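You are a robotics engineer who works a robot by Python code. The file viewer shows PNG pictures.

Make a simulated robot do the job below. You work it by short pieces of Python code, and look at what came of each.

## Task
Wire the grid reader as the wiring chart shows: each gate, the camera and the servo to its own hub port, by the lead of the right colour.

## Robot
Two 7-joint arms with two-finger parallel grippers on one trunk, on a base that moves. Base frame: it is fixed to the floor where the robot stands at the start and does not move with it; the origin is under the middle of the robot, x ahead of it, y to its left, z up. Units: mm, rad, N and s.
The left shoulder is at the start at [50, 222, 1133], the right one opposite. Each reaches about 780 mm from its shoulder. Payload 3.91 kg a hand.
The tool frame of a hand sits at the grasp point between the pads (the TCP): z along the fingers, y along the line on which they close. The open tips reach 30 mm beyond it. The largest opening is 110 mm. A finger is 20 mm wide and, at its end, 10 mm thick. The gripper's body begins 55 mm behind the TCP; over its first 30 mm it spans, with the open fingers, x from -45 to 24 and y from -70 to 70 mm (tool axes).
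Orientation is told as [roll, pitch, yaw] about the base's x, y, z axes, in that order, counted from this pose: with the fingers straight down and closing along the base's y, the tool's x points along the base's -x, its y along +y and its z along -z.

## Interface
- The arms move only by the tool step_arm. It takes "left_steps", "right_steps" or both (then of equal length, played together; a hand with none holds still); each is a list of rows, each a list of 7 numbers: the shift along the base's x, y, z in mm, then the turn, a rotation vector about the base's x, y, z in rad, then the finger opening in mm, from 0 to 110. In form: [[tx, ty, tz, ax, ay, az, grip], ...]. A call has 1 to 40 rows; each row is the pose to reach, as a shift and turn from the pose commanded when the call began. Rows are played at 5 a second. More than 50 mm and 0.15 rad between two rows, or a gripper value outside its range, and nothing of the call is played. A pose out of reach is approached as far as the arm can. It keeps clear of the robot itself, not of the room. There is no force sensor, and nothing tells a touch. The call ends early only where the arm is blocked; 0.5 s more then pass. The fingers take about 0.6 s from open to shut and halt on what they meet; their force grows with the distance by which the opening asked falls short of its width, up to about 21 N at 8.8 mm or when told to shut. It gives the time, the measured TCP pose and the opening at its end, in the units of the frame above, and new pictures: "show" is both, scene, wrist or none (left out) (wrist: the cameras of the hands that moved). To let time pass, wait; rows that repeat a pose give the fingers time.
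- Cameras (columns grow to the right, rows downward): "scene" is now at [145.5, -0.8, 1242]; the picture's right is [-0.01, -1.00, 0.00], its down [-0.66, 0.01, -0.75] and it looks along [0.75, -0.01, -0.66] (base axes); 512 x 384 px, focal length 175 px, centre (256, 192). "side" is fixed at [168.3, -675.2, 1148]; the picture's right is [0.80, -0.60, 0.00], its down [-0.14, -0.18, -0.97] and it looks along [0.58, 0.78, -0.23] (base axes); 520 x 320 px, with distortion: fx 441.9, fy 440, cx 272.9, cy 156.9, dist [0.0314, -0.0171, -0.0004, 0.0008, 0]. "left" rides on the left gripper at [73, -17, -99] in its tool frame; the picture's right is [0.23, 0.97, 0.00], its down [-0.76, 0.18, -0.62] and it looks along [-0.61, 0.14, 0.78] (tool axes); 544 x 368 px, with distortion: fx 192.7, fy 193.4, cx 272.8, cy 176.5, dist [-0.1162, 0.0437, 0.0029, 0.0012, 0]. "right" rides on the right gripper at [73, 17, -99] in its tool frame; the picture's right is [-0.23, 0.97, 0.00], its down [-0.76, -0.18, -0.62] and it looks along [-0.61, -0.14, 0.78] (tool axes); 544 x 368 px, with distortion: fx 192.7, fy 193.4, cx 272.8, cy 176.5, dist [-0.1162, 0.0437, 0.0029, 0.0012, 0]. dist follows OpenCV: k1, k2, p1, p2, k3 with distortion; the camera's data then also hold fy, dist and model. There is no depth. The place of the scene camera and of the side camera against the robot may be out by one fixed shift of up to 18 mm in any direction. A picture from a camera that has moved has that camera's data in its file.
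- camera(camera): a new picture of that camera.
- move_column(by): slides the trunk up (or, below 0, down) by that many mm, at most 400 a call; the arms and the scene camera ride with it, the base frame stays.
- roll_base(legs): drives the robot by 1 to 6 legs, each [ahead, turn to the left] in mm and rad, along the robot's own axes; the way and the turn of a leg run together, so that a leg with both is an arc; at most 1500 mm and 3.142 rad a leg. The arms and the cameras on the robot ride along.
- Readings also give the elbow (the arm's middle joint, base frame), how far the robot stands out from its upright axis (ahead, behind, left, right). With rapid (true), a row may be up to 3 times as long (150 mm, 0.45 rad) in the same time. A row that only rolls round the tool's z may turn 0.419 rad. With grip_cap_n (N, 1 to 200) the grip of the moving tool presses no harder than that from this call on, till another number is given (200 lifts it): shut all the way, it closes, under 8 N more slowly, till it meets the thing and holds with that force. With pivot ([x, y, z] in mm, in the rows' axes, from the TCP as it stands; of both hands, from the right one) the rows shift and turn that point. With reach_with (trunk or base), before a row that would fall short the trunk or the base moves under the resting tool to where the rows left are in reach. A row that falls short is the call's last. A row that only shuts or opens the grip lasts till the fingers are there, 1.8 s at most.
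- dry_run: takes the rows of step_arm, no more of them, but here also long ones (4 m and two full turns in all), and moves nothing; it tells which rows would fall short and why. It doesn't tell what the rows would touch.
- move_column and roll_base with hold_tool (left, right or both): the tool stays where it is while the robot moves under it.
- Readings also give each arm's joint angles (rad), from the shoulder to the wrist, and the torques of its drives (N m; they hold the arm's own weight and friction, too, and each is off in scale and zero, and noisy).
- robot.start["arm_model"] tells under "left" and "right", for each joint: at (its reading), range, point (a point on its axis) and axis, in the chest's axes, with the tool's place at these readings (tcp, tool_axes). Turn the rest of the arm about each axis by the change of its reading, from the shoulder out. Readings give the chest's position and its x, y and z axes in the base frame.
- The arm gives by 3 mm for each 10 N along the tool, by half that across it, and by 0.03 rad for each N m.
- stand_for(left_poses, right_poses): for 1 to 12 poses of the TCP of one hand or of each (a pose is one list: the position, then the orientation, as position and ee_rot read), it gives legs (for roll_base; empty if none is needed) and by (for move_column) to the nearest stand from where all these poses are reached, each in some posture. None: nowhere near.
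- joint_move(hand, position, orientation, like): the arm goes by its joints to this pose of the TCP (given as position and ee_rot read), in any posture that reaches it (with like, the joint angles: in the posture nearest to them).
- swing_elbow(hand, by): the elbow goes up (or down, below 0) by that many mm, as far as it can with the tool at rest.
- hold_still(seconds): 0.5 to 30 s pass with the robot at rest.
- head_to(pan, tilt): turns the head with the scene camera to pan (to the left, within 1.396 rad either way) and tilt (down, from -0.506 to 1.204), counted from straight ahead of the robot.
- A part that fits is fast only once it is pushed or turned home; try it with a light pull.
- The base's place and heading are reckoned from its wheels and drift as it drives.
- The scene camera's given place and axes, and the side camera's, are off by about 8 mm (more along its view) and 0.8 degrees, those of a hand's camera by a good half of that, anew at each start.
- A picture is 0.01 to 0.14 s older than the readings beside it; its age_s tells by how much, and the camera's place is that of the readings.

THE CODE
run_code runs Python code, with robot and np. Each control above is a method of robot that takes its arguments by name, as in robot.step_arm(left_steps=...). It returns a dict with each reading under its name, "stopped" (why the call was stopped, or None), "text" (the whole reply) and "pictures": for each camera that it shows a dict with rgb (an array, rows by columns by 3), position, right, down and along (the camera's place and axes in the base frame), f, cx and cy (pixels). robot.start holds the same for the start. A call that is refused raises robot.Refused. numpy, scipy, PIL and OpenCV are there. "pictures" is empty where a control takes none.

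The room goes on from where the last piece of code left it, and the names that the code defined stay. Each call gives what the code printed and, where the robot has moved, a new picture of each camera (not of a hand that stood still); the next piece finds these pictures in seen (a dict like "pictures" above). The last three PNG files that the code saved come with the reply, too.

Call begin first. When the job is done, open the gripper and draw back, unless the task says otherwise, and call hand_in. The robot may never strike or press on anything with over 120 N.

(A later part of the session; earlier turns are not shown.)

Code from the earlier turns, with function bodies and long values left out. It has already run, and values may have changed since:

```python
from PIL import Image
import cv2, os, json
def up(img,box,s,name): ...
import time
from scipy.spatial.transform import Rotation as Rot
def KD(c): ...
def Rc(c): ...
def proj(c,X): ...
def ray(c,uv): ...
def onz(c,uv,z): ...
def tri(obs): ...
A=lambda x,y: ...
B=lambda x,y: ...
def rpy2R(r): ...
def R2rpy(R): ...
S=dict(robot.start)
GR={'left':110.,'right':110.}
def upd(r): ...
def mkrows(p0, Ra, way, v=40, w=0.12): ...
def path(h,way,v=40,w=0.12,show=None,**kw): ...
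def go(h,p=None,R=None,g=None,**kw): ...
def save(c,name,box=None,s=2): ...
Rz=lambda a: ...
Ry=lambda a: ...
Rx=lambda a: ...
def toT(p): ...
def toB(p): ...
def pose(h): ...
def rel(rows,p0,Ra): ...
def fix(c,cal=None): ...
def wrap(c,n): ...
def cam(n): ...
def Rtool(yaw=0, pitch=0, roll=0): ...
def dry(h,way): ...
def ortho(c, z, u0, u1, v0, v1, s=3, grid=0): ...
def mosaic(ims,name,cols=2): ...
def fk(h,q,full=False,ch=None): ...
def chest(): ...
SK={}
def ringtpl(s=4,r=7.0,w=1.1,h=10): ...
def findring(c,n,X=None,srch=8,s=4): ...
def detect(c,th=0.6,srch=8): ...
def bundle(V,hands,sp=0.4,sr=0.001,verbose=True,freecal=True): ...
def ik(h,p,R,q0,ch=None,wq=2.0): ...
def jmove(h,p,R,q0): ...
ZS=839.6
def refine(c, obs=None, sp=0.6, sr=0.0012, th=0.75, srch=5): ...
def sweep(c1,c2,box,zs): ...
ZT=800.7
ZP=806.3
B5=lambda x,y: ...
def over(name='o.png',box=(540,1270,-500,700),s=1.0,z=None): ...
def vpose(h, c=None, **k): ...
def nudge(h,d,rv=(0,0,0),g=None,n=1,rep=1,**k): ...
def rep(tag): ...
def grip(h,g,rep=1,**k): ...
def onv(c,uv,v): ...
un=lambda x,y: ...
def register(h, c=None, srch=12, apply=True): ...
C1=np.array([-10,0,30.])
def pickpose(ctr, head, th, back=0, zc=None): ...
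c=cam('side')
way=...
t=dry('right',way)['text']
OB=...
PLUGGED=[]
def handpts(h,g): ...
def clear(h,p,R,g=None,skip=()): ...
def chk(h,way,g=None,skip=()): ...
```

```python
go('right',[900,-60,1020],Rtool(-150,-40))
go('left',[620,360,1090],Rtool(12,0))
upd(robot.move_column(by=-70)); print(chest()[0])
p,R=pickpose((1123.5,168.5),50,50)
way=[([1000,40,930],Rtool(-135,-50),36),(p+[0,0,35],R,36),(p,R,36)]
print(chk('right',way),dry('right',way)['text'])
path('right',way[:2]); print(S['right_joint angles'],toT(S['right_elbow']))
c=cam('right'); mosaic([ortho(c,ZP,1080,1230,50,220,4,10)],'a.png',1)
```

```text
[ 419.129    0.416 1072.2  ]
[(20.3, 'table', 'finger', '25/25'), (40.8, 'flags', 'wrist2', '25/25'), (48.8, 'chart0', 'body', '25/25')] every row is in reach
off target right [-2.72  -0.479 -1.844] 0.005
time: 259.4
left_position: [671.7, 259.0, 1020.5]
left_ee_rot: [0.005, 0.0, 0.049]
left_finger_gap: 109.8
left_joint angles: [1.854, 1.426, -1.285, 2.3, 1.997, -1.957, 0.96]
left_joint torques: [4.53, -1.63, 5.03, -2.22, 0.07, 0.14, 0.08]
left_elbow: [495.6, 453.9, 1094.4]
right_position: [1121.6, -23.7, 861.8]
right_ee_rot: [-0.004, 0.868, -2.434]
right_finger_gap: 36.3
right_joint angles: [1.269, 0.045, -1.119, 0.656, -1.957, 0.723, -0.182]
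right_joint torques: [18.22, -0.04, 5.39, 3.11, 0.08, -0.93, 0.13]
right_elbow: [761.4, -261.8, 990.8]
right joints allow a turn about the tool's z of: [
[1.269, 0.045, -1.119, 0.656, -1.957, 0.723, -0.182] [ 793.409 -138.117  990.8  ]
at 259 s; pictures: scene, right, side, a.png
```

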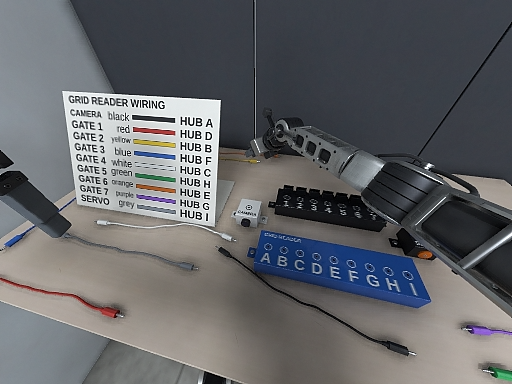

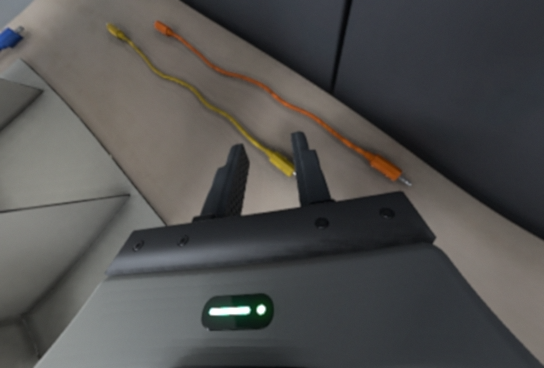

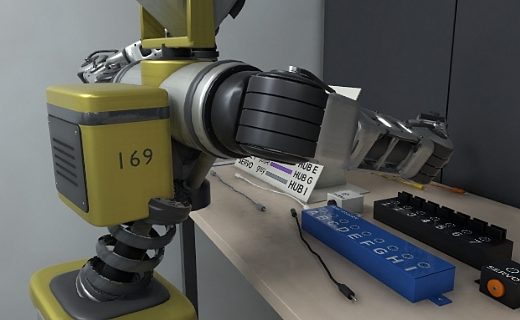

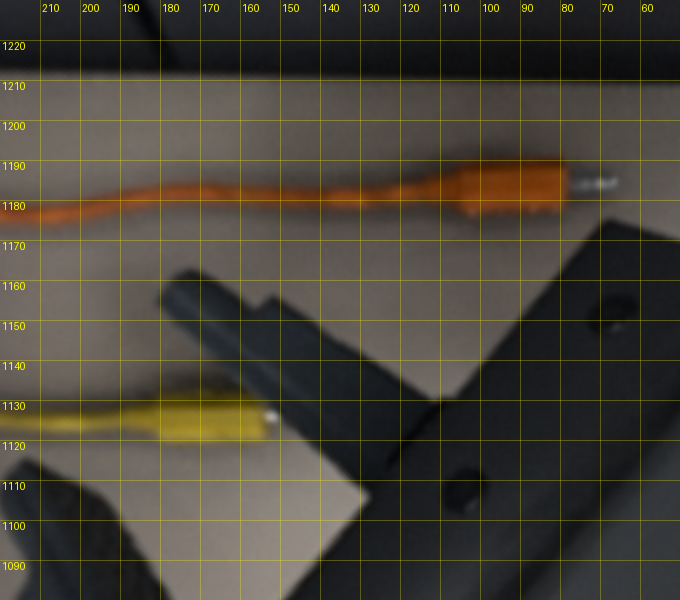

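```python
p,R=pickpose((1125.5,168),50,50)
go('right',p+[0,0,10],R,36,v=15); go('right',p,R,36,v=5); print(pose('right')[0]-p)
grip('right',0); print(S['right_finger_gap'])
c=cam('right'); save(c,'a.png',(200,80,340,220),3)
if S['right_finger_gap']>8:
    way=[(p+[-10,-10,25],R),(p+[-50,-120,60],R),(p+[-70,-330,120],Rtool(-100,-50))]
    print(chk('right',way),dry('right',way)['text'])
    path('right',way,v=25); print(S['right_joint angles'],S['right_finger_gap'])
```

```text
[-0.723  0.983  0.156]
10.7
[(33.0, 'table', 'finger', '1/26'), (34.1, 'flags', 'body', '10/26'), (49.8, 'gates', 'body', '9/26')] every row is in reach
[1.166, 0.904, -0.841, 1.127, -1.21, 1.384, -1.075] 10.7
at 266 s; pictures: scene, right, side, a.png
```

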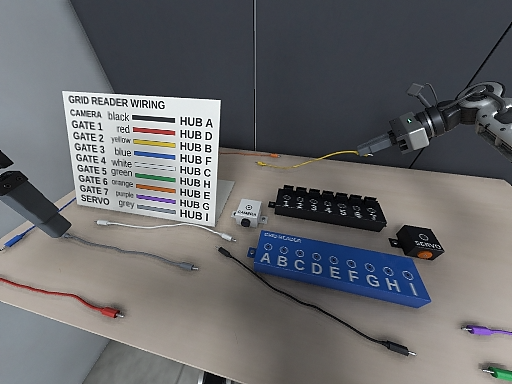

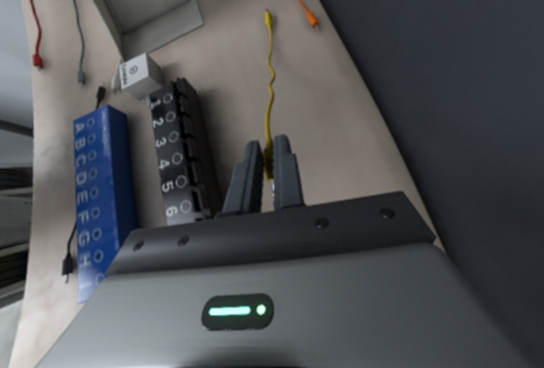

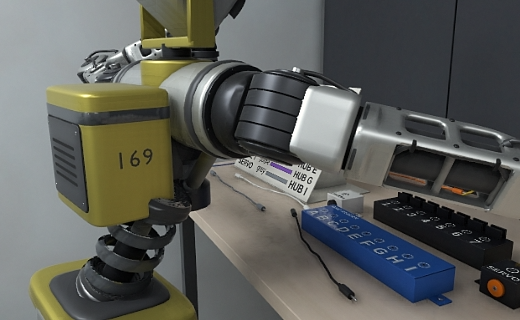

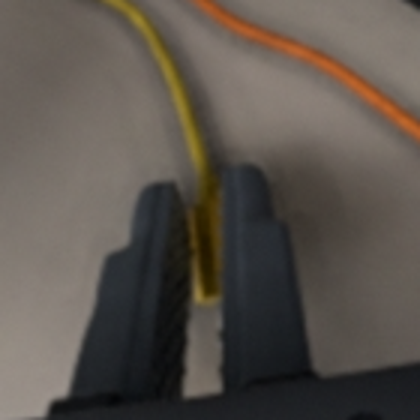

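```python
p,R=pickpose((800,-470),-5,50,zc=ZT+2)
way=[([1040,-400,880],Rtool(-120,-50)),([980,-520,870],Rtool(-150,-50)),([860,-510,850],Rtool(-175,-50)),(p+[0,0,15],R),(p,R)]
t=dry('right',way)['text'];print(chk('right',way),t)
if t.startswith('every'):
    path('right',way,v=25); print(S['right_joint angles'],S['right_finger_gap'])
    grip('right',28); go('right',p+[0,0,110],R); go('right',[900,-250,980],Rtool(-160,-45)); print(S['right_joint angles'])
```

```text
[(21.3, 'table', 'finger', '41/41'), (95.2, 'flags', 'body', '1/41'), (106.4, 'servo', 'body', '9/41')] every row is in reach
[1.127, 2.241, -1.862, 2.203, 0.044, -0.218, -1.604] 11.0
[-0.014, 2.56, -0.377, 2.302, 0.478, -0.054, -1.244]
at 276 s; pictures: scene, right, side
```

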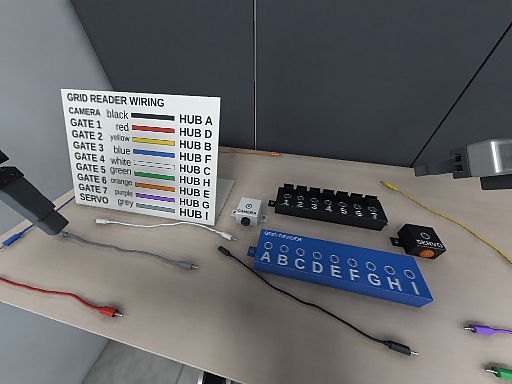

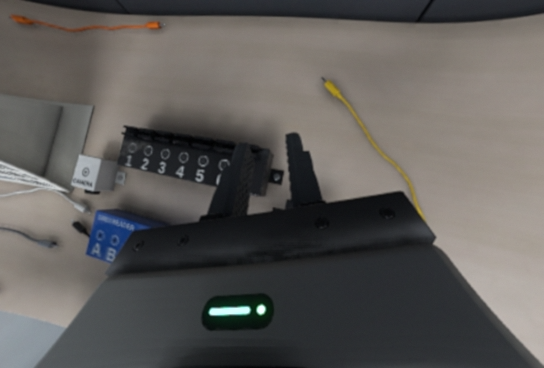

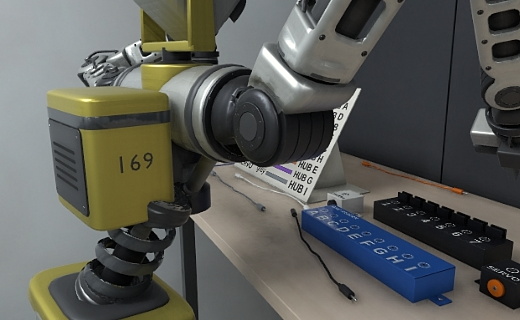

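```python
go('right',[900,-380,1020],Rtool(-150,-40)); print(S['right_joint angles'])
try:
    r=jmove('right',[870,-380,1020],Rtool(-140,-20),[1.3,1.1,-1.3,1.9,-1.6,1.3,0.2]); print(chest()[0])
except robot.Refused as e: print('refused',e)
```

```text
[0.194, 2.435, -0.679, 1.878, -0.054, 0.607, -1.105]
ik [ 1.518  1.671 -1.085  1.806 -1.349  1.657 -0.294] 0.01609338347840476
[1.349, 1.681, -0.93, 1.799, -1.33, 1.639, -0.302] [ 870.3   -380.444 1018.7  ]
[ 418.852    1.485 1067.4  ]
at 281 s; pictures: scene, right, side
```

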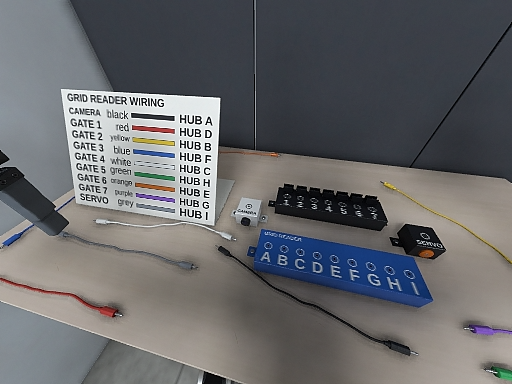

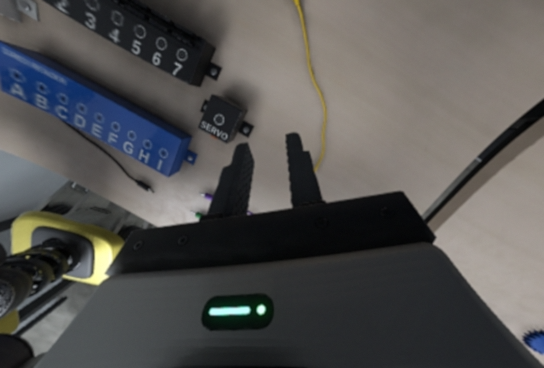

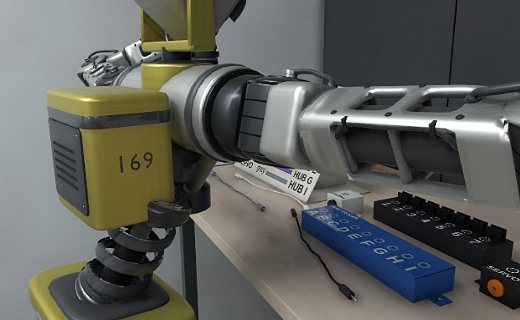

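```python
go('right',[980,-250,990],Rtool(-130,-25)); print(S['right_joint angles'])
go('right',[1050,-50,950],Rtool(-138,-45)); print(S['right_joint angles'])
for hd,th in((42,52),(38,55),(35,58)):
    p,R=pickpose((1183,92),hd,th,back=1)
    way=[(p+[-10,-5,35],R,34),(p,R,34)]
    t=dry('right',way)['text']; print(hd,th,chk('right',way),t[:250])
    if t.startswith('every'): break
```

```text
[1.389, 1.203, -1.037, 1.611, -1.515, 1.522, -0.253]
[1.312, 0.803, -1.152, 1.593, -1.927, 1.038, 0.241]
42 52 [(5.5, 'wall', 'tip', '16/16'), (19.5, 'table', 'finger', '16/16'), (56.9, 'flags', 'wrist2', '16/16')] every row is in reach
at 284 s; pictures: scene, right, side
```

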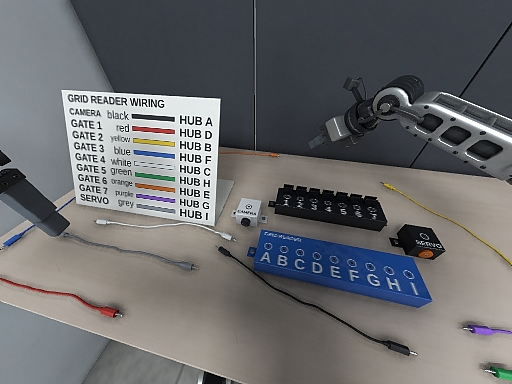

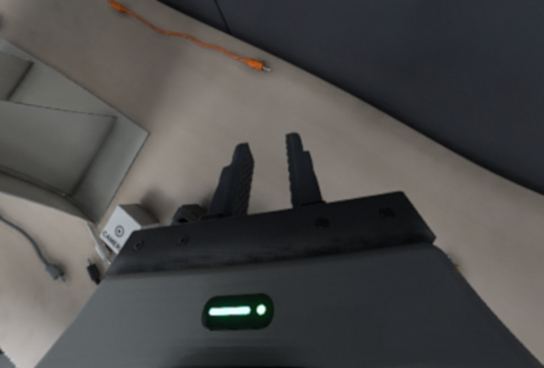

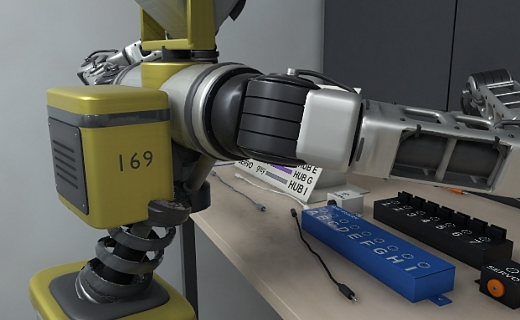

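```python
path('right',way[:1],v=25); c=cam('right')
go('right',p+[0,0,10],R,34,v=8); go('right',p,R,34,v=5); print(pose('right')[0]-p,S['right_joint angles'])
c1=cam('right')
grip('right',0); print(S['right_finger_gap'])
c2=cam('right'); 
zoom=lambda x,b=(200,80,340,220),s=3:np.array(Image.fromarray(x['rgb']).crop(b).resize((int((b[2]-b[0])*s),int((b[3]-b[1])*s)),Image.BICUBIC))
mosaic([zoom(c1),zoom(c2)],'a.png')
if S['right_finger_gap']>8:
    way=[(p+[-15,-10,25],R),(p+[-70,-120,50],R),(p+[-90,-330,70],Rtool(-115,-50))]
    print(chk('right',way),dry('right',way)['text'])
    path('right',way,v=25); print(S['right_joint angles'],S['right_finger_gap'])
```

```text
[ 1.691  1.807 -1.45 ] [1.293, -0.009, -1.042, 0.244, -1.717, 0.574, -0.55]
11.4
[(21.1, 'wall', 'tip', '1/27'), (27.4, 'table', 'finger', '1/27'), (48.8, 'flags', 'body', '12/27')] every row is in reach
[1.126, 0.984, -0.929, 1.002, -1.154, 1.199, -1.107] 11.3
at 293 s; pictures: scene, right, side, a.png
```

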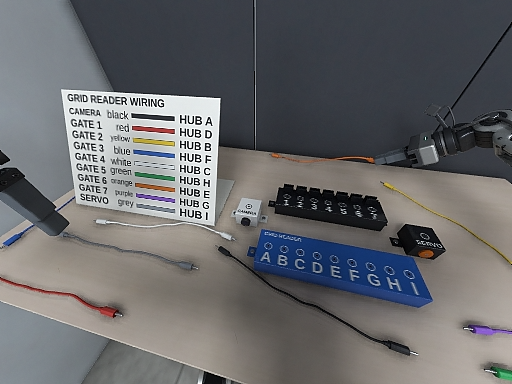

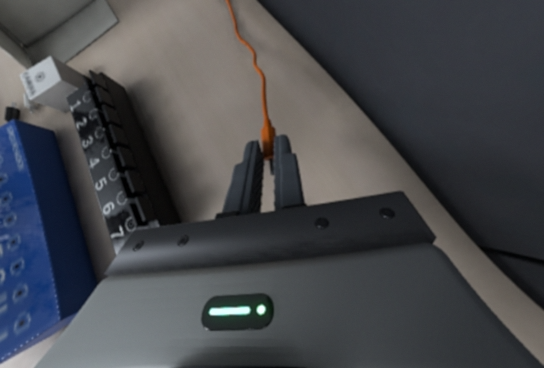

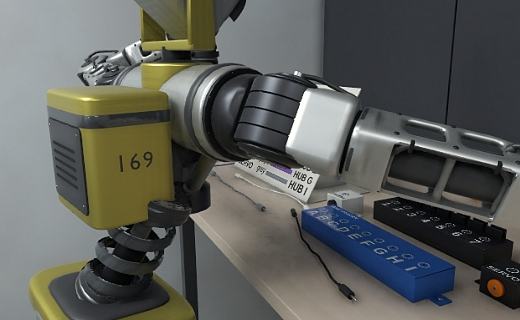

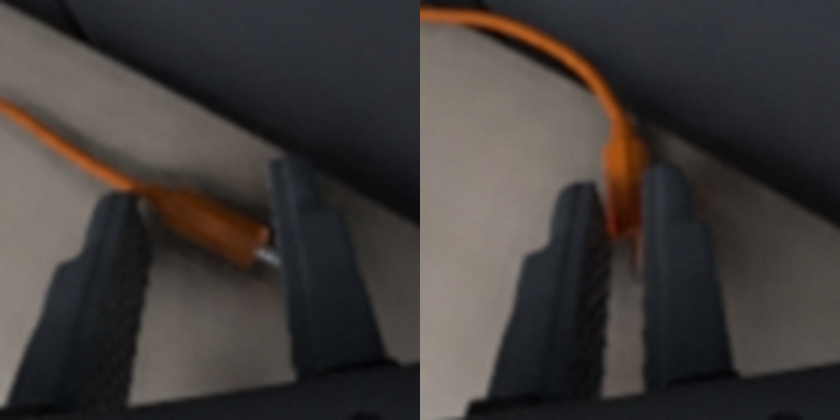

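```python
way=[([1080,-420,880],Rtool(-145,-50)),([1020,-560,880],Rtool(-165,-50))]
t=dry('right',way)['text'];print(chk('right',way),t)
path('right',way,v=25); print(S['right_joint angles'],S['right_finger_gap'])
go('right',[930,-590,880],Rtool(-160,-50),v=25)
upd(robot.move_column(by=90,hold_tool='both')); print(S['right_joint angles'],chest()[0],pose('right')[0])
p,R=pickpose((820,-580),25,52,zc=ZT+2)
way=[(p+[0,0,15],R),(p,R)]
t=dry('right',way)['text'];print(chk('right',way),t)
if t.startswith('every'):
    path('right',way,v=20); print(S['right_joint angles'],S['right_finger_gap'])
    grip('right',28); go('right',p+[0,0,80],R);  print(S['right_joint angles'])
```

```text
[(71.6, 'table', 'finger', '12/23'), (86.7, 'wall', 'body', '1/23'), (101.1, 'flags', 'body', '1/23')] every row is in reach
[0.723, 1.468, -0.85, 0.946, -0.888, 0.768, -0.935] 11.3
[0.506, 1.6, -1.251, 0.983, 0.07, 0.707, -1.698] [ 419.031    0.4   1157.4  ] [ 930.539 -588.724  879.1  ]
[(20.5, 'table', 'finger', '10/10'), (233.7, 'servo', 'body', '5/10'), (267.4, 'wall', 'tip', '1/10')] every row is in reach
[0.421, 1.695, -1.714, 1.131, 0.764, 0.949, -2.358] 11.3
[0.415, 1.922, -1.581, 1.314, 0.63, 0.909, -2.227]
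at 304 s; pictures: scene, right, side
```

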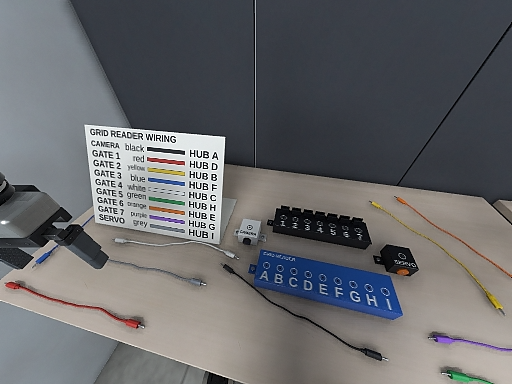

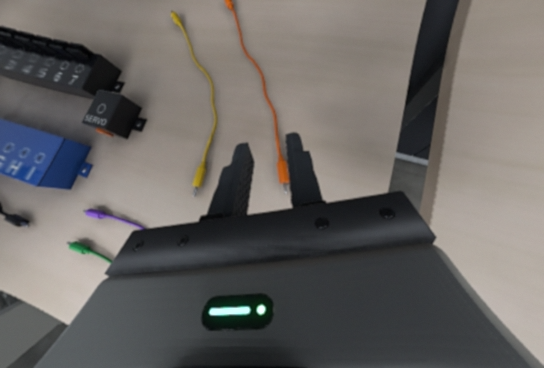

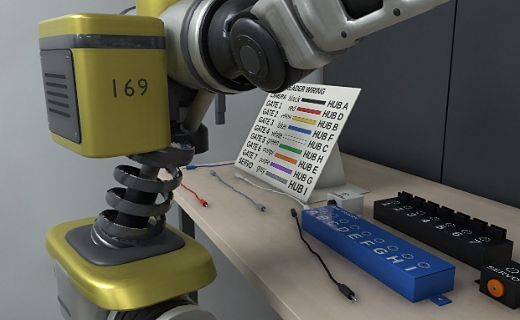

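```python
go('right',[830,-500,980],Rtool(-140,-25)); print(S['right_joint angles'])
try: r=jmove('right',[850,-300,990],Rtool(-130,-10),[1.2,1.1,-1.1,1.9,-1.6,1.5,0.0]); print(chest()[0])
except robot.Refused as e: print('refused',e)
go('left',[660,260,1030],Rtool(12,0))
r=upd(robot.roll_base(legs=[[-60,0],[0,-0.215]])); print(chest())
upd(robot.move_column(by=float(1135-chest()[0][2])))
go('right',[830,-80,950],Rtool(-160,-25)); register('right'); register('right'); print(S['right_joint angles'],S['left_joint angles'])
go('right',[780,-380,1000],Rtool(-130,-10)); print(S['right_joint angles'])
over('a.png',(540,1200,-700,500),1.0)
```

```text
[-0.113, 2.313, -0.974, 1.635, 0.157, 0.763, -1.751]
ik [ 1.186  1.587 -1.12   2.061 -1.503  1.455 -0.18 ] 0.013718596846231907
[0.965, 1.59, -0.89, 2.066, -1.499, 1.459, -0.175] [ 849.628 -300.44   990.   ]
[ 419.656    0.908 1154.5  ]
(array([ 361.598,  -12.097, 1153.1  ]), array([[ 1.   , -0.005, -0.   ],
       [ 0.005,  1.   ,  0.   ],
       [ 0.   , -0.   ,  1.   ]]))
register ['A', 'B', '1', '2', '3', '4', '5', '6', '7', 'servo'] shift [-0.4 -1.4  0. ] ang -0.002 res 0.25
register ['A', 'B', '1', '2', '3', '4', '5', '6', '7', 'servo'] shift [-0. -0.  0.] ang -0.0 res 0.26
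[1.122, 0.513, -1.1, 1.932, -2.213, 1.641, 0.853] [1.848, 1.087, -1.585, 2.402, 1.829, -1.627, 1.309]
[1.089, 1.272, -0.831, 1.813, -1.573, 1.709, -0.372]
at 317 s; pictures: scene, right, left, side, a.png
```

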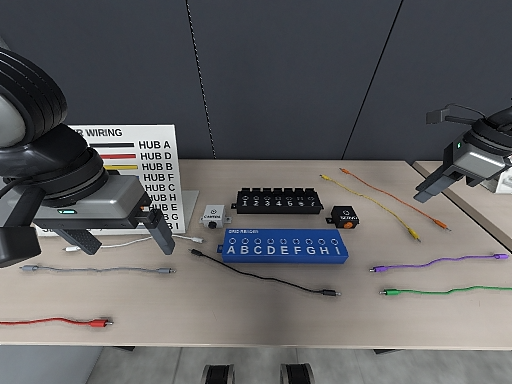

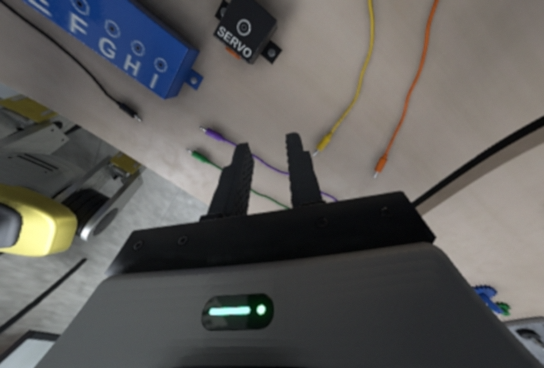

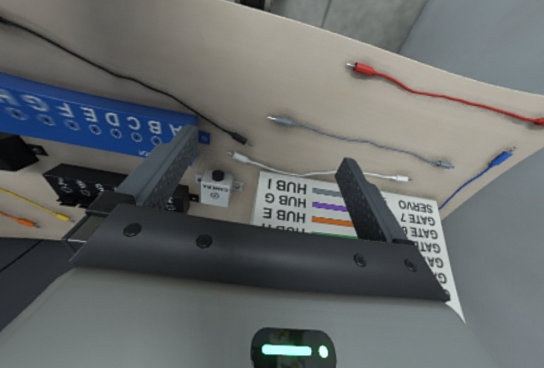

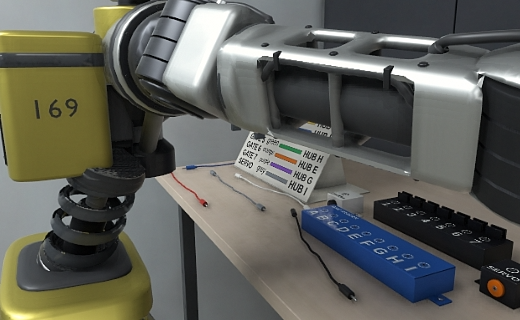

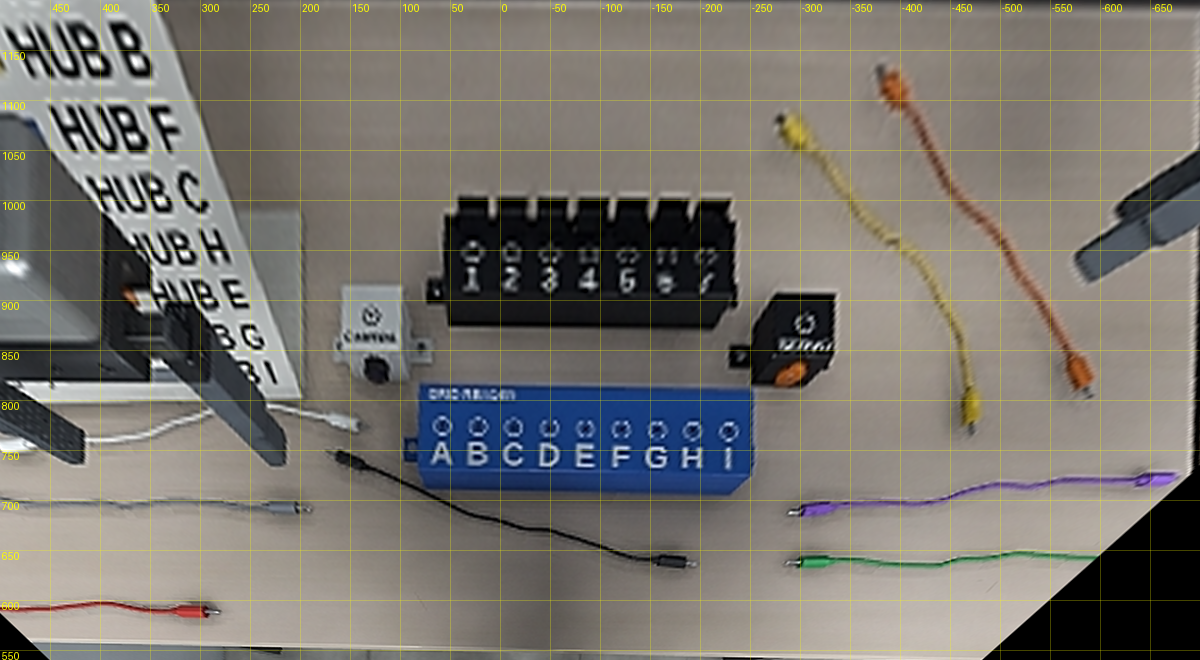

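```python
from scipy.optimize import minimize
def score(img,col):
    f=img.astype(np.float32)+6; r,g,b=f[...,0],f[...,1],f[...,2]; s=r+g+b
    return {'red':(r-g)/s*2.5,'orange':(r-b)/s*2.5,'yellow':((r+g)/2-b)/s*4,'green':(g-r)/s*4,'blue':(b-r)/s*2.5,'purple':(b-g)/s*4+(r-g)/s*1.5,'grey':(b-r)/s*10,'white':np.log(s)*1.5+(b-r)/s*8,'black':-np.log(s)*0.8}[col]
RB=6.0; LB=26.; LP=14.
def basis(d):
    d=d/np.linalg.norm(d); a=np.cross(d,[0,0,1.] if abs(d[2])<.9 else [1.,0,0]); a/=np.linalg.norm(a); return a,np.cross(d,a)
def plugparts(F,d):
    # F: centre of the body's front face, d: pin direction
    a,b=basis(d); t=np.linspace(0,2*np.pi,16,endpoint=False); ring=np.outer(np.cos(t),a)+np.outer(np.sin(t),b)
    return [np.r_[F+RB*ring,F-LB*d+RB*ring],np.r_[F-LB*d+4.2*ring,F-(LB+9)*d+2.1*ring],np.r_[F+1.75*ring,F+LP*d+1.75*ring]]
def handhulls(c,m=1.0):
    g=c['gap']; H=[]
    bx=lambda x0,x1,y0,y1,z0,z1:np.array([[x,y,z] for x in(x0,x1) for y in(y0,y1) for z in(z0,z1)])
    for s in(1,-1):
        H+= [bx(-10-m,10+m,s*(g/2-m),s*(g/2+10+m),0,30+m),bx(-10-m,10+m,s*(g/2-m),s*(g/2+17+m),-50,3)]
    H.append(bx(-30,25,-60,60,-70,-54))
    c0=fix(c); return [proj(c0,h@c['Rt'].T+c['tcp']) for h in H]
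def poly(shape,pts,x0,y0,k,M=None):
    M=np.zeros(shape,np.uint8) if M is None else M
    q=np.round((((pts-[x0,y0])+.5)*k-.5)*16).astype(np.int32)
    cv2.fillConvexPoly(M,cv2.convexHull(q),255,cv2.LINE_AA,4); return M
class View:
    def __init__(s,c,X,col,half=34,k=4,maskhand=True):
        s.c=c; s.k=k; uv=proj(c,X)[0]; s.x0,s.y0=int(uv[0])-half,int(uv[1])-half; n=2*half
        pad=np.pad(c['rgb'],((200,200),(200,200),(0,0)),mode='edge'); crop=pad[s.y0+200:s.y0+200+n,s.x0+200:s.x0+200+n]
        s.rgb=cv2.resize(crop,None,fx=k,fy=k,interpolation=cv2.INTER_CUBIC); s.S=score(s.rgb,col); s.sh=s.S.shape
        M=np.zeros(s.sh,np.uint8)
        if maskhand and 'gap' in c:
            for h in handhulls(c): poly(s.sh,h,s.x0,s.y0,k,M)
        s.ok=M<10
    def mask(s,F,d,cable=True):
        M=np.zeros(s.sh,np.uint8)
        for p in plugparts(F,d)[:2]: poly(s.sh,proj(s.c,p),s.x0,s.y0,s.k,M)
        return M
    def ncc(s,F,d,Wm=None):
        M=cv2.GaussianBlur(s.mask(F,d).astype(np.float32)/255,(0,0),0.8*s.k)
        w=(cv2.GaussianBlur(M,(0,0),2.5*s.k)>0.03)&s.ok if Wm is None else Wm
        if (M[w]>.5).sum()<200: return -1
        return float(np.corrcoef(M[w],s.S[w])[0,1])
    def draw(s,F,d,z=1.5,col=(255,255,0)):
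        im=cv2.resize(s.rgb,None,fx=z,fy=z); im=np.clip(im.astype(np.float32)*min(2.0,130/max(1,im.mean())),0,255).astype(np.uint8)
        for p in plugparts(F,d):
            q=np.round((((proj(s.c,p)-[s.x0,s.y0])+.5)*s.k*z-.5)*16).astype(np.int32)
            cv2.polylines(im,[cv2.convexHull(q)],True,col,1,cv2.LINE_AA,4)
        return im
dirh=lambda h,e=0:np.array([np.cos(np.radians(h))*np.cos(np.radians(e)),np.sin(np.radians(h))*np.cos(np.radians(e)),np.sin(np.radians(e))])
def locate(c,col,ctr,head,rng=9,z=None):
    z=ZP if z is None else z
    X=np.array([ctr[0],ctr[1],z]); dist=np.linalg.norm(X-c['position'])
    v=View(c,X,col,half=int(193/dist*(34+rng))+2,k=3)
    Fd=lambda x:(np.array([x[0],x[1],z])+13*dirh(x[2]),dirh(x[2]))
    f=lambda x:-v.ncc(*Fd(x))
    G=[(ctr[0]+a,ctr[1]+b,head) for a in np.arange(-rng,rng+.1,4.5) for b in np.arange(-rng,rng+.1,4.5)]
    x=np.array(min(G,key=f))
    for st in(1,.3):
        x=minimize(f,x,method='Nelder-Mead',options=dict(initial_simplex=x+np.r_[np.zeros((1,3)),np.diag([3,3,12])*st],xatol=.03,fatol=1e-4)).x
    return x,round(-f(x),2),v.draw(*Fd(x),z=380/v.sh[0])
R=Rtool(-115,0); p=np.array([740,150,870.])
way=[([720,170,980],Rtool(-60,0),28),(p,R,28)]
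print(chk('left',way),dry('left',way)['text']); path('left',way); print(S['left_joint angles'])
c=refine(cam('left')); t0=time.time(); x,q,im=locate(c,'black',(740,150),65); print(x,q,c['n'],time.time()-t0); mosaic([im],'a.png',1)
```

```text
[(49.0, 'cam', 'tip', '21/21'), (50.7, 'chart3', 'body2', '21/21'), (52.8, 'hub', 'tip', '21/21')] every row is in reach
[1.482, 0.799, -1.738, 2.016, 1.415, -1.393, -0.777]
[740.048 150.55   67.222] 0.88 2 0.49593663215637207
at 321 s; pictures: scene, left, side, a.png
```

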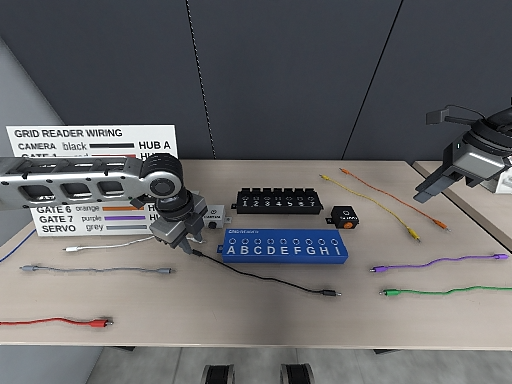

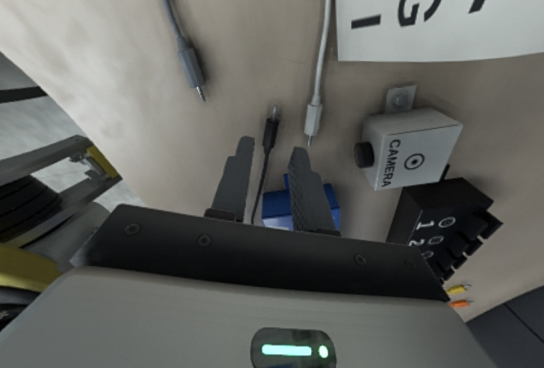

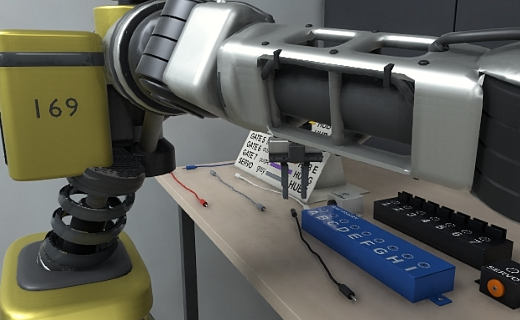

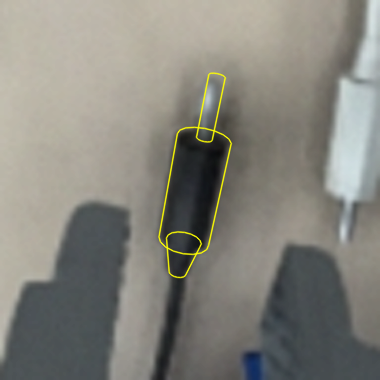

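```python
def vgrab(h,x,yaw,g=26):
    R=Rtool(yaw,0); p=np.array([x[0],x[1],ZT+31.5])
    go(h,p+[0,0,12],R,g,v=20); go(h,p,R,g,v=6); grip(h,0); print('gap',S[h+'_finger_gap']); return S[h+'_finger_gap']>8
if vgrab('left',x,x[2]-180):
    way=[([735,150,852],Rtool(-113,0)),([660,165,852],Rtool(-90,0)),([640,280,845],Rtool(-90,0)),([640,295,833],Rtool(-90,0))]
    print(chk('left',way),dry('left',way)['text']); path('left',way,v=20); print(S['left_joint angles'])
    grip('left',26); go('left',[645,290,900]); 
    path('left',[([700,150,950],Rtool(-30,0))]); print(S['left_joint angles'])
over('a.png',(540,820,-250,450),1.2)
```

```text
gap 11.4
[(32.3, 'table', 'finger', '18/18'), (43.0, 'chart2', 'body2', '1/18'), (49.5, 'chart3', 'body2', '1/18')] every row is in reach
[1.349, 1.436, -1.817, 2.316, 1.22, -1.257, -0.637]
[1.658, 0.876, -1.651, 2.215, 1.613, -1.522, 0.812]
at 330 s; pictures: scene, left, side, a.png
```

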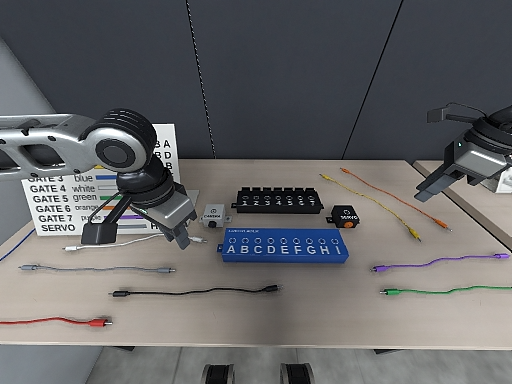

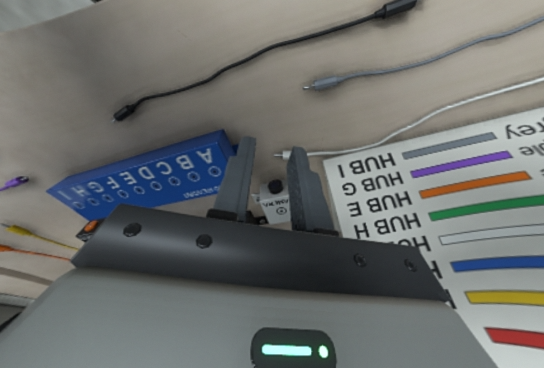

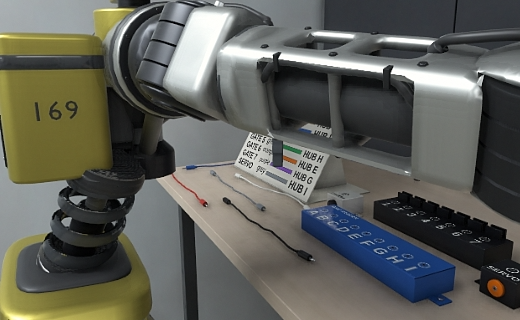

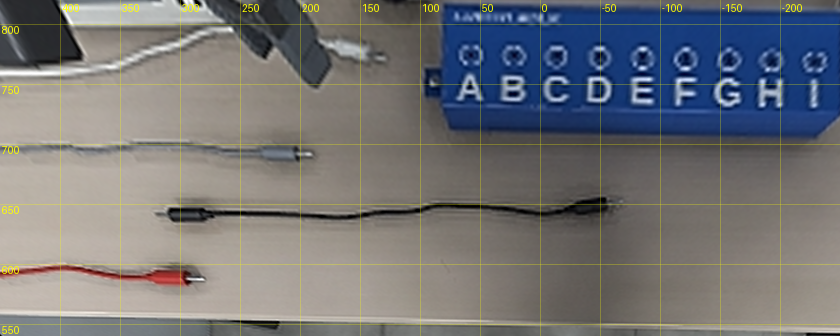

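```python
def hover(h,col,ctr,head,th,dz=22,g=26,pre=(),rng=9):
    p,R=pickpose(ctr,head,th,back=2)
    way=list(pre)+[(p+[0,0,dz+25],R,g),(p+[0,0,dz],R,g)]
    t=dry(h,way+[(p,R,g)])['text']; k=chk(h,way+[(p,R,g)]); print(k,t[:300])
    if not t.startswith('every') or k[0][0]<2: return None
    path(h,way,v=30); print(S[h+'_joint angles'])
    c=refine(cam(h)); x,q,im=locate(c,col,ctr,head,rng); print('plug',x,q,'rings',c['n']); mosaic([im],'a.png',1); return x
x=hover('left','black',(648,-43),-78,55,pre=[([680,50,930],Rtool(50,-20),26)])
```

```text
[(6.9, 'hub', 'body', '30/30'), (18.2, 'table', 'finger', '30/30'), (99.8, 'chart3', 'body', '1/30')] every row is in reach
off target left [-2.916  0.62   1.201] 0.006
time: 335.5
left_position: [630.1, -121.5, 850.3]
left_ee_rot: [-0.002, 0.957, 1.612]
left_finger_gap: 26.2
left_joint angles: [0.302, 0.696, -0.979, 2.288, 0.853, -0.855, 2.894]
left_joint torques: [5.64, 1.59, 3.73, 3.83, 0.23, 0.96, 0.09]
left_elbow: [548.1, 307.6, 911.6]
right_position: [712.2, -497.0, 998.5]
right_ee_rot: [-0.001, 0.176, -2.434]
right_finger_gap: 28.4
right_joint angles: [1.121, 1.278, -0.862, 1.812, -1.564, 1.703, -0.37]
right_joint torques: [10.01, 5.28, 7.76, 0.42, 0.07, -0.24, 0.12]
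right_elbow: [419.3, -585.6, 1104.2]
left joints allow a turn about the tool's z of: [
[0.302, 0.696, -0.979, 2.288, 0.853, -0.855, 2.894]
plug [650.193 -41.016 -79.292] 0.84 rings 7
at 335 s; pictures: scene, left, side, a.png
```

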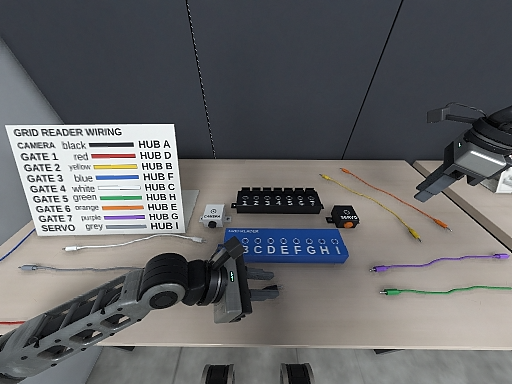

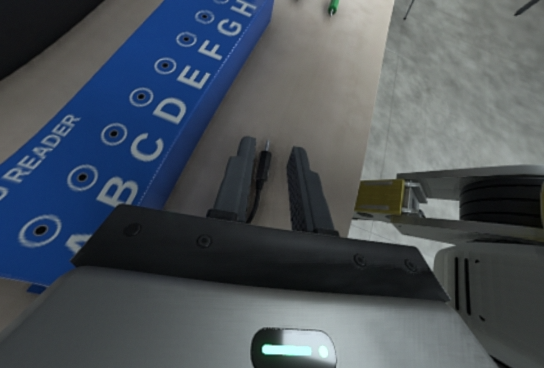

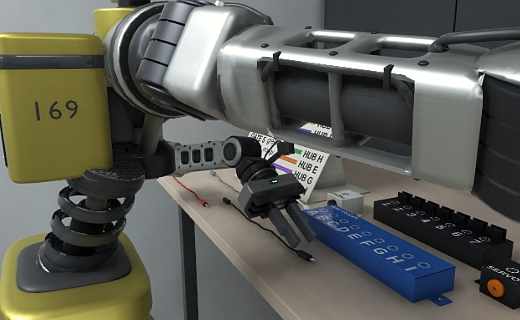

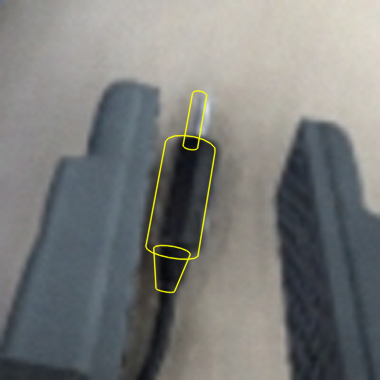

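```python
def c1z(h):
    p,R,c=vpose(h); return (p+R@C1),c
p,R=pickpose(x[:2],x[2],55,back=2,zc=ZT)
go('left',p+[0,0,7],R,26,v=8); a,c=c1z('left'); print(a,'want',p+R@C1)
d=p+R@C1-a
nudge('left',[d[0],d[1],d[2]-0.5],n=3); a,c=c1z('left'); print(a,S['left_joint torques'],S['left_elbow'])
nudge('left',[0,0,-1.5],n=2); a,cb=c1z('left'); print(a,S['left_joint torques'])
xb,q,imb=locate(cb,'black',x[:2],x[2],4.5); print(xb,q)
grip('left',0); a,ca=c1z('left'); print(a,S['left_finger_gap'])
mosaic([imb,zoom(cb,(235,110,305,200),5),zoom(ca,(235,110,305,200),5)],'a.png',3)
```

```text
[650.846 -39.737 807.405] want [649.822 -39.051 800.7  ]
[651.124 -38.116 800.04 ] [5.31, 1.14, 3.97, 4.23, 0.34, 0.84, 0.09] [533.0, 303.3, 902.4]
[651.564 -37.194 799.818] [4.23, 0.51, 3.42, 3.83, 0.2, 0.66, 0.17]
[649.54  -40.479 -79.854] 0.68
[650.02  -38.368 799.223] 11.0
at 339 s; pictures: scene, left, side, a.png
```

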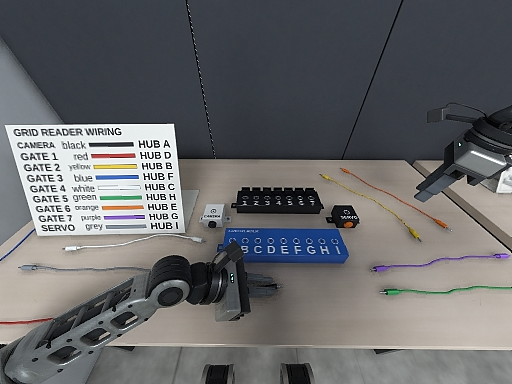

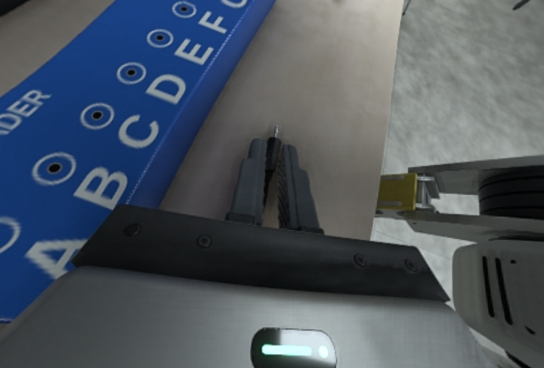

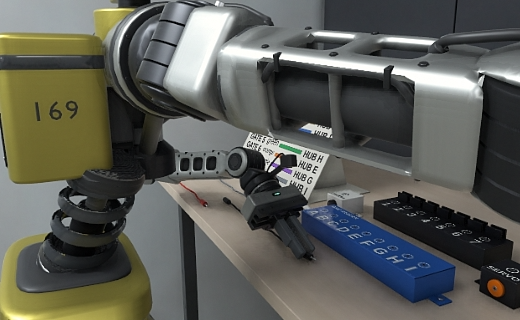

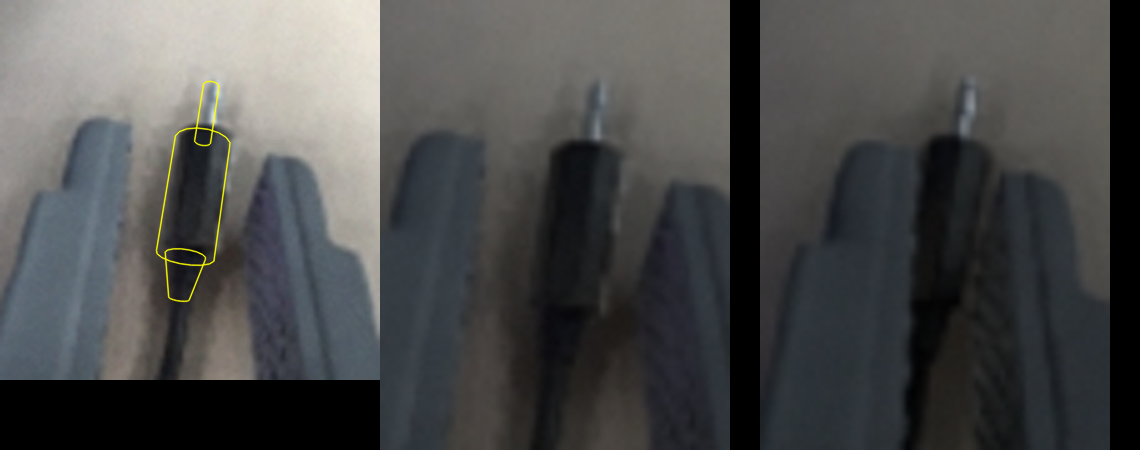

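```python
def toolof(c):
    c0=fix(c); dR=Rc(c)@Rc(c0).T
    return c['position']+dR@(c['tcp']-c0['position']),dR@c['Rt']
def inhand_from_table(cb,xb):
    p,R=toolof(cb); d=dirh(xb[2]); F=np.array([xb[0],xb[1],ZP])+13*d
    Ft=R.T@(F-p); dt=R.T@d; print('raw in hand',Ft,dt); Ft[1]=0; dt[1]=0; return Ft,dt/np.linalg.norm(dt)
HD={'left':inhand_from_table(cb,xb)}
def tip_t(h): return HD[h][0]+LP*HD[h][1]
def at(h,tip,R): return np.array(tip,float)-R@tip_t(h)
def upright(h,yaw):
    d=HD[h][1]; R=Rtool(yaw,np.degrees(np.arctan2(d[0],d[2]))); 
    w=R@d; ax=np.cross(w,[0,0,-1.]); return Rot.from_rotvec(ax).as_matrix()@R
p,R=pose('left'); go('left',p+[0,0,30],R,v=10); cl=cam('left')
upd(robot.swing_elbow(hand='left',by=80)); print(S['left_joint angles'])
Ru=upright('left',0)
way=[(at('left',[660,-30,860],Rtool(90,-15)),Rtool(90,-15)),(at('left',[690,20,875],Rtool(50,25)),Rtool(50,25)),(at('left',SK['A']+[0,0,25],Ru),Ru)]
t=dry('left',way)['text']; print(chk('left',way),t)
if t.startswith('every'):
    path('left',way,v=20); print(S['left_joint angles'],S['left_finger_gap'])
    cu=refine(cam('left'))
    way=[([770,-250,960],Rtool(-200,0),80),([760,-110,900],Rtool(-270,30),80)]
    t=dry('right',way)['text']; print(chk('right',way),t)
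    path('right',way); co=refine(cam('right')); print(cu['n'],co['n'],S['right_joint angles'])
    mosaic([zoom(ca,(235,100,305,190),5),zoom(cl,(235,100,305,190),5),zoom(cu,(235,100,305,190),5)],'a.png',3)
```

```text
raw in hand [ 4.399  2.734 39.269] [0.574 0.009 0.819]
[0.496, 0.771, -1.154, 2.281, 0.887, -0.75, 2.995]
[(22.7, 'hub', 'body', '1/27'), (52.8, 'table', 'finger', '1/27'), (82.4, 'cam', 'tip', '27/27')] every row is in reach
[1.742, 0.426, -1.998, 2.307, 0.855, -1.431, 2.019] 11.2
[(29.4, 'hub', 'tip', '27/27'), (68.6, 'gates', 'tip', '27/27'), (93.6, 'servo', 'camera', '27/27')] every row is in reach
6 7 [0.942, 0.799, -1.042, 1.965, -1.67, 1.325, 2.578]
at 351 s; pictures: scene, right, left, side, a.png
```

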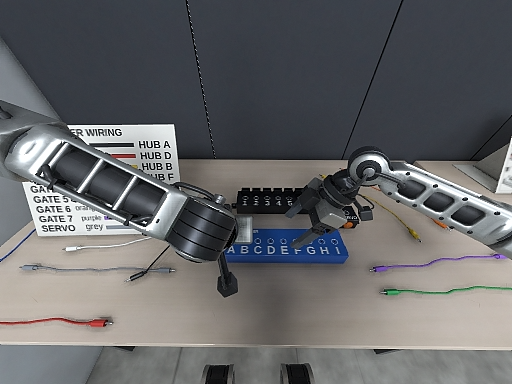

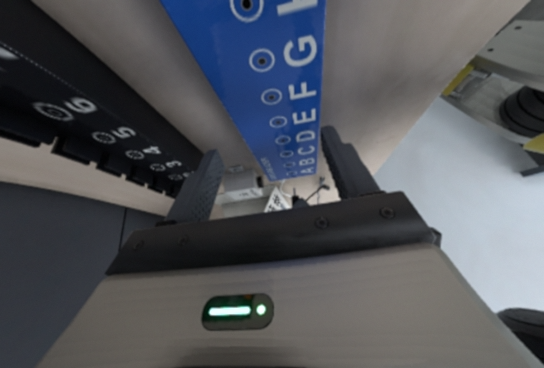

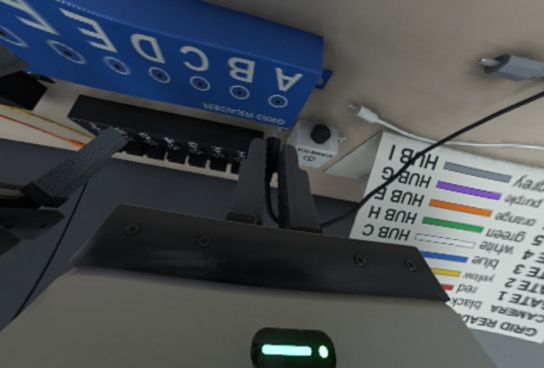

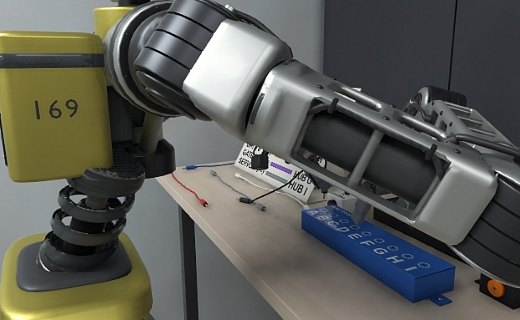

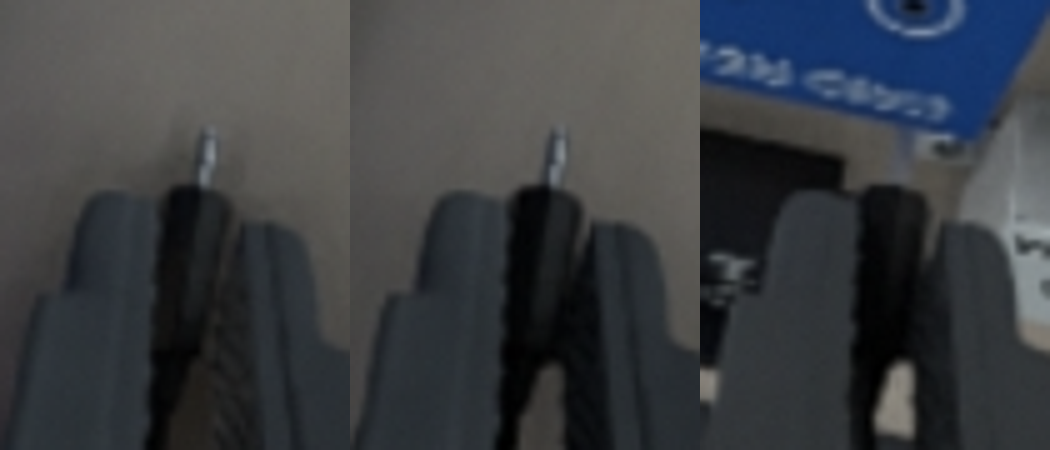

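```python
go('left',at('left',SK['A']+[0,0,10],Ru),Ru,v=8)
way=[([762,-50,885],Rtool(-270,47),80)]
t=dry('right',way)['text']; print(chk('right',way),t)
path('right',way); co=refine(cam('right')); cu=refine(cam('left')); print(cu['n'],co['n'],S['right_joint angles'])
def plugworld(h,c):
    p,R=toolof(c); return p+R@HD[h][0],R@HD[h][1]
def show(cs,h,col,half=26,z=2,name='a.png',ref=None):
    F,d=plugworld(h,ref or cs[0]); ims=[]
    for c in cs:
        v=View(c,F+5*d,col,half=half,k=4); ims.append(v.draw(F,d,z)); 
        ims.append(np.clip(cv2.resize(v.rgb,None,fx=z,fy=z)*min(2.,130/v.rgb.mean()),0,255).astype(np.uint8))
    mosaic(ims,name,len(ims)); return F+LP*d,d
print(show([cu,co],'left','black',half=22,z=2), SK['A'])
```

```text
[(17.6, 'hub', 'tip', '5/5'), (62.5, 'gates', 'tip', '5/5'), (67.1, 'table', 'camera', '5/5')] every row is in reach
4 3 [0.787, 0.703, -1.002, 1.888, -1.625, 1.065, 2.449]
(array([754.716,  52.319, 850.269]), array([-0.,  0., -1.])) [753.193  53.323 839.6  ]
at 354 s; pictures: scene, right, left, side, a.png
```

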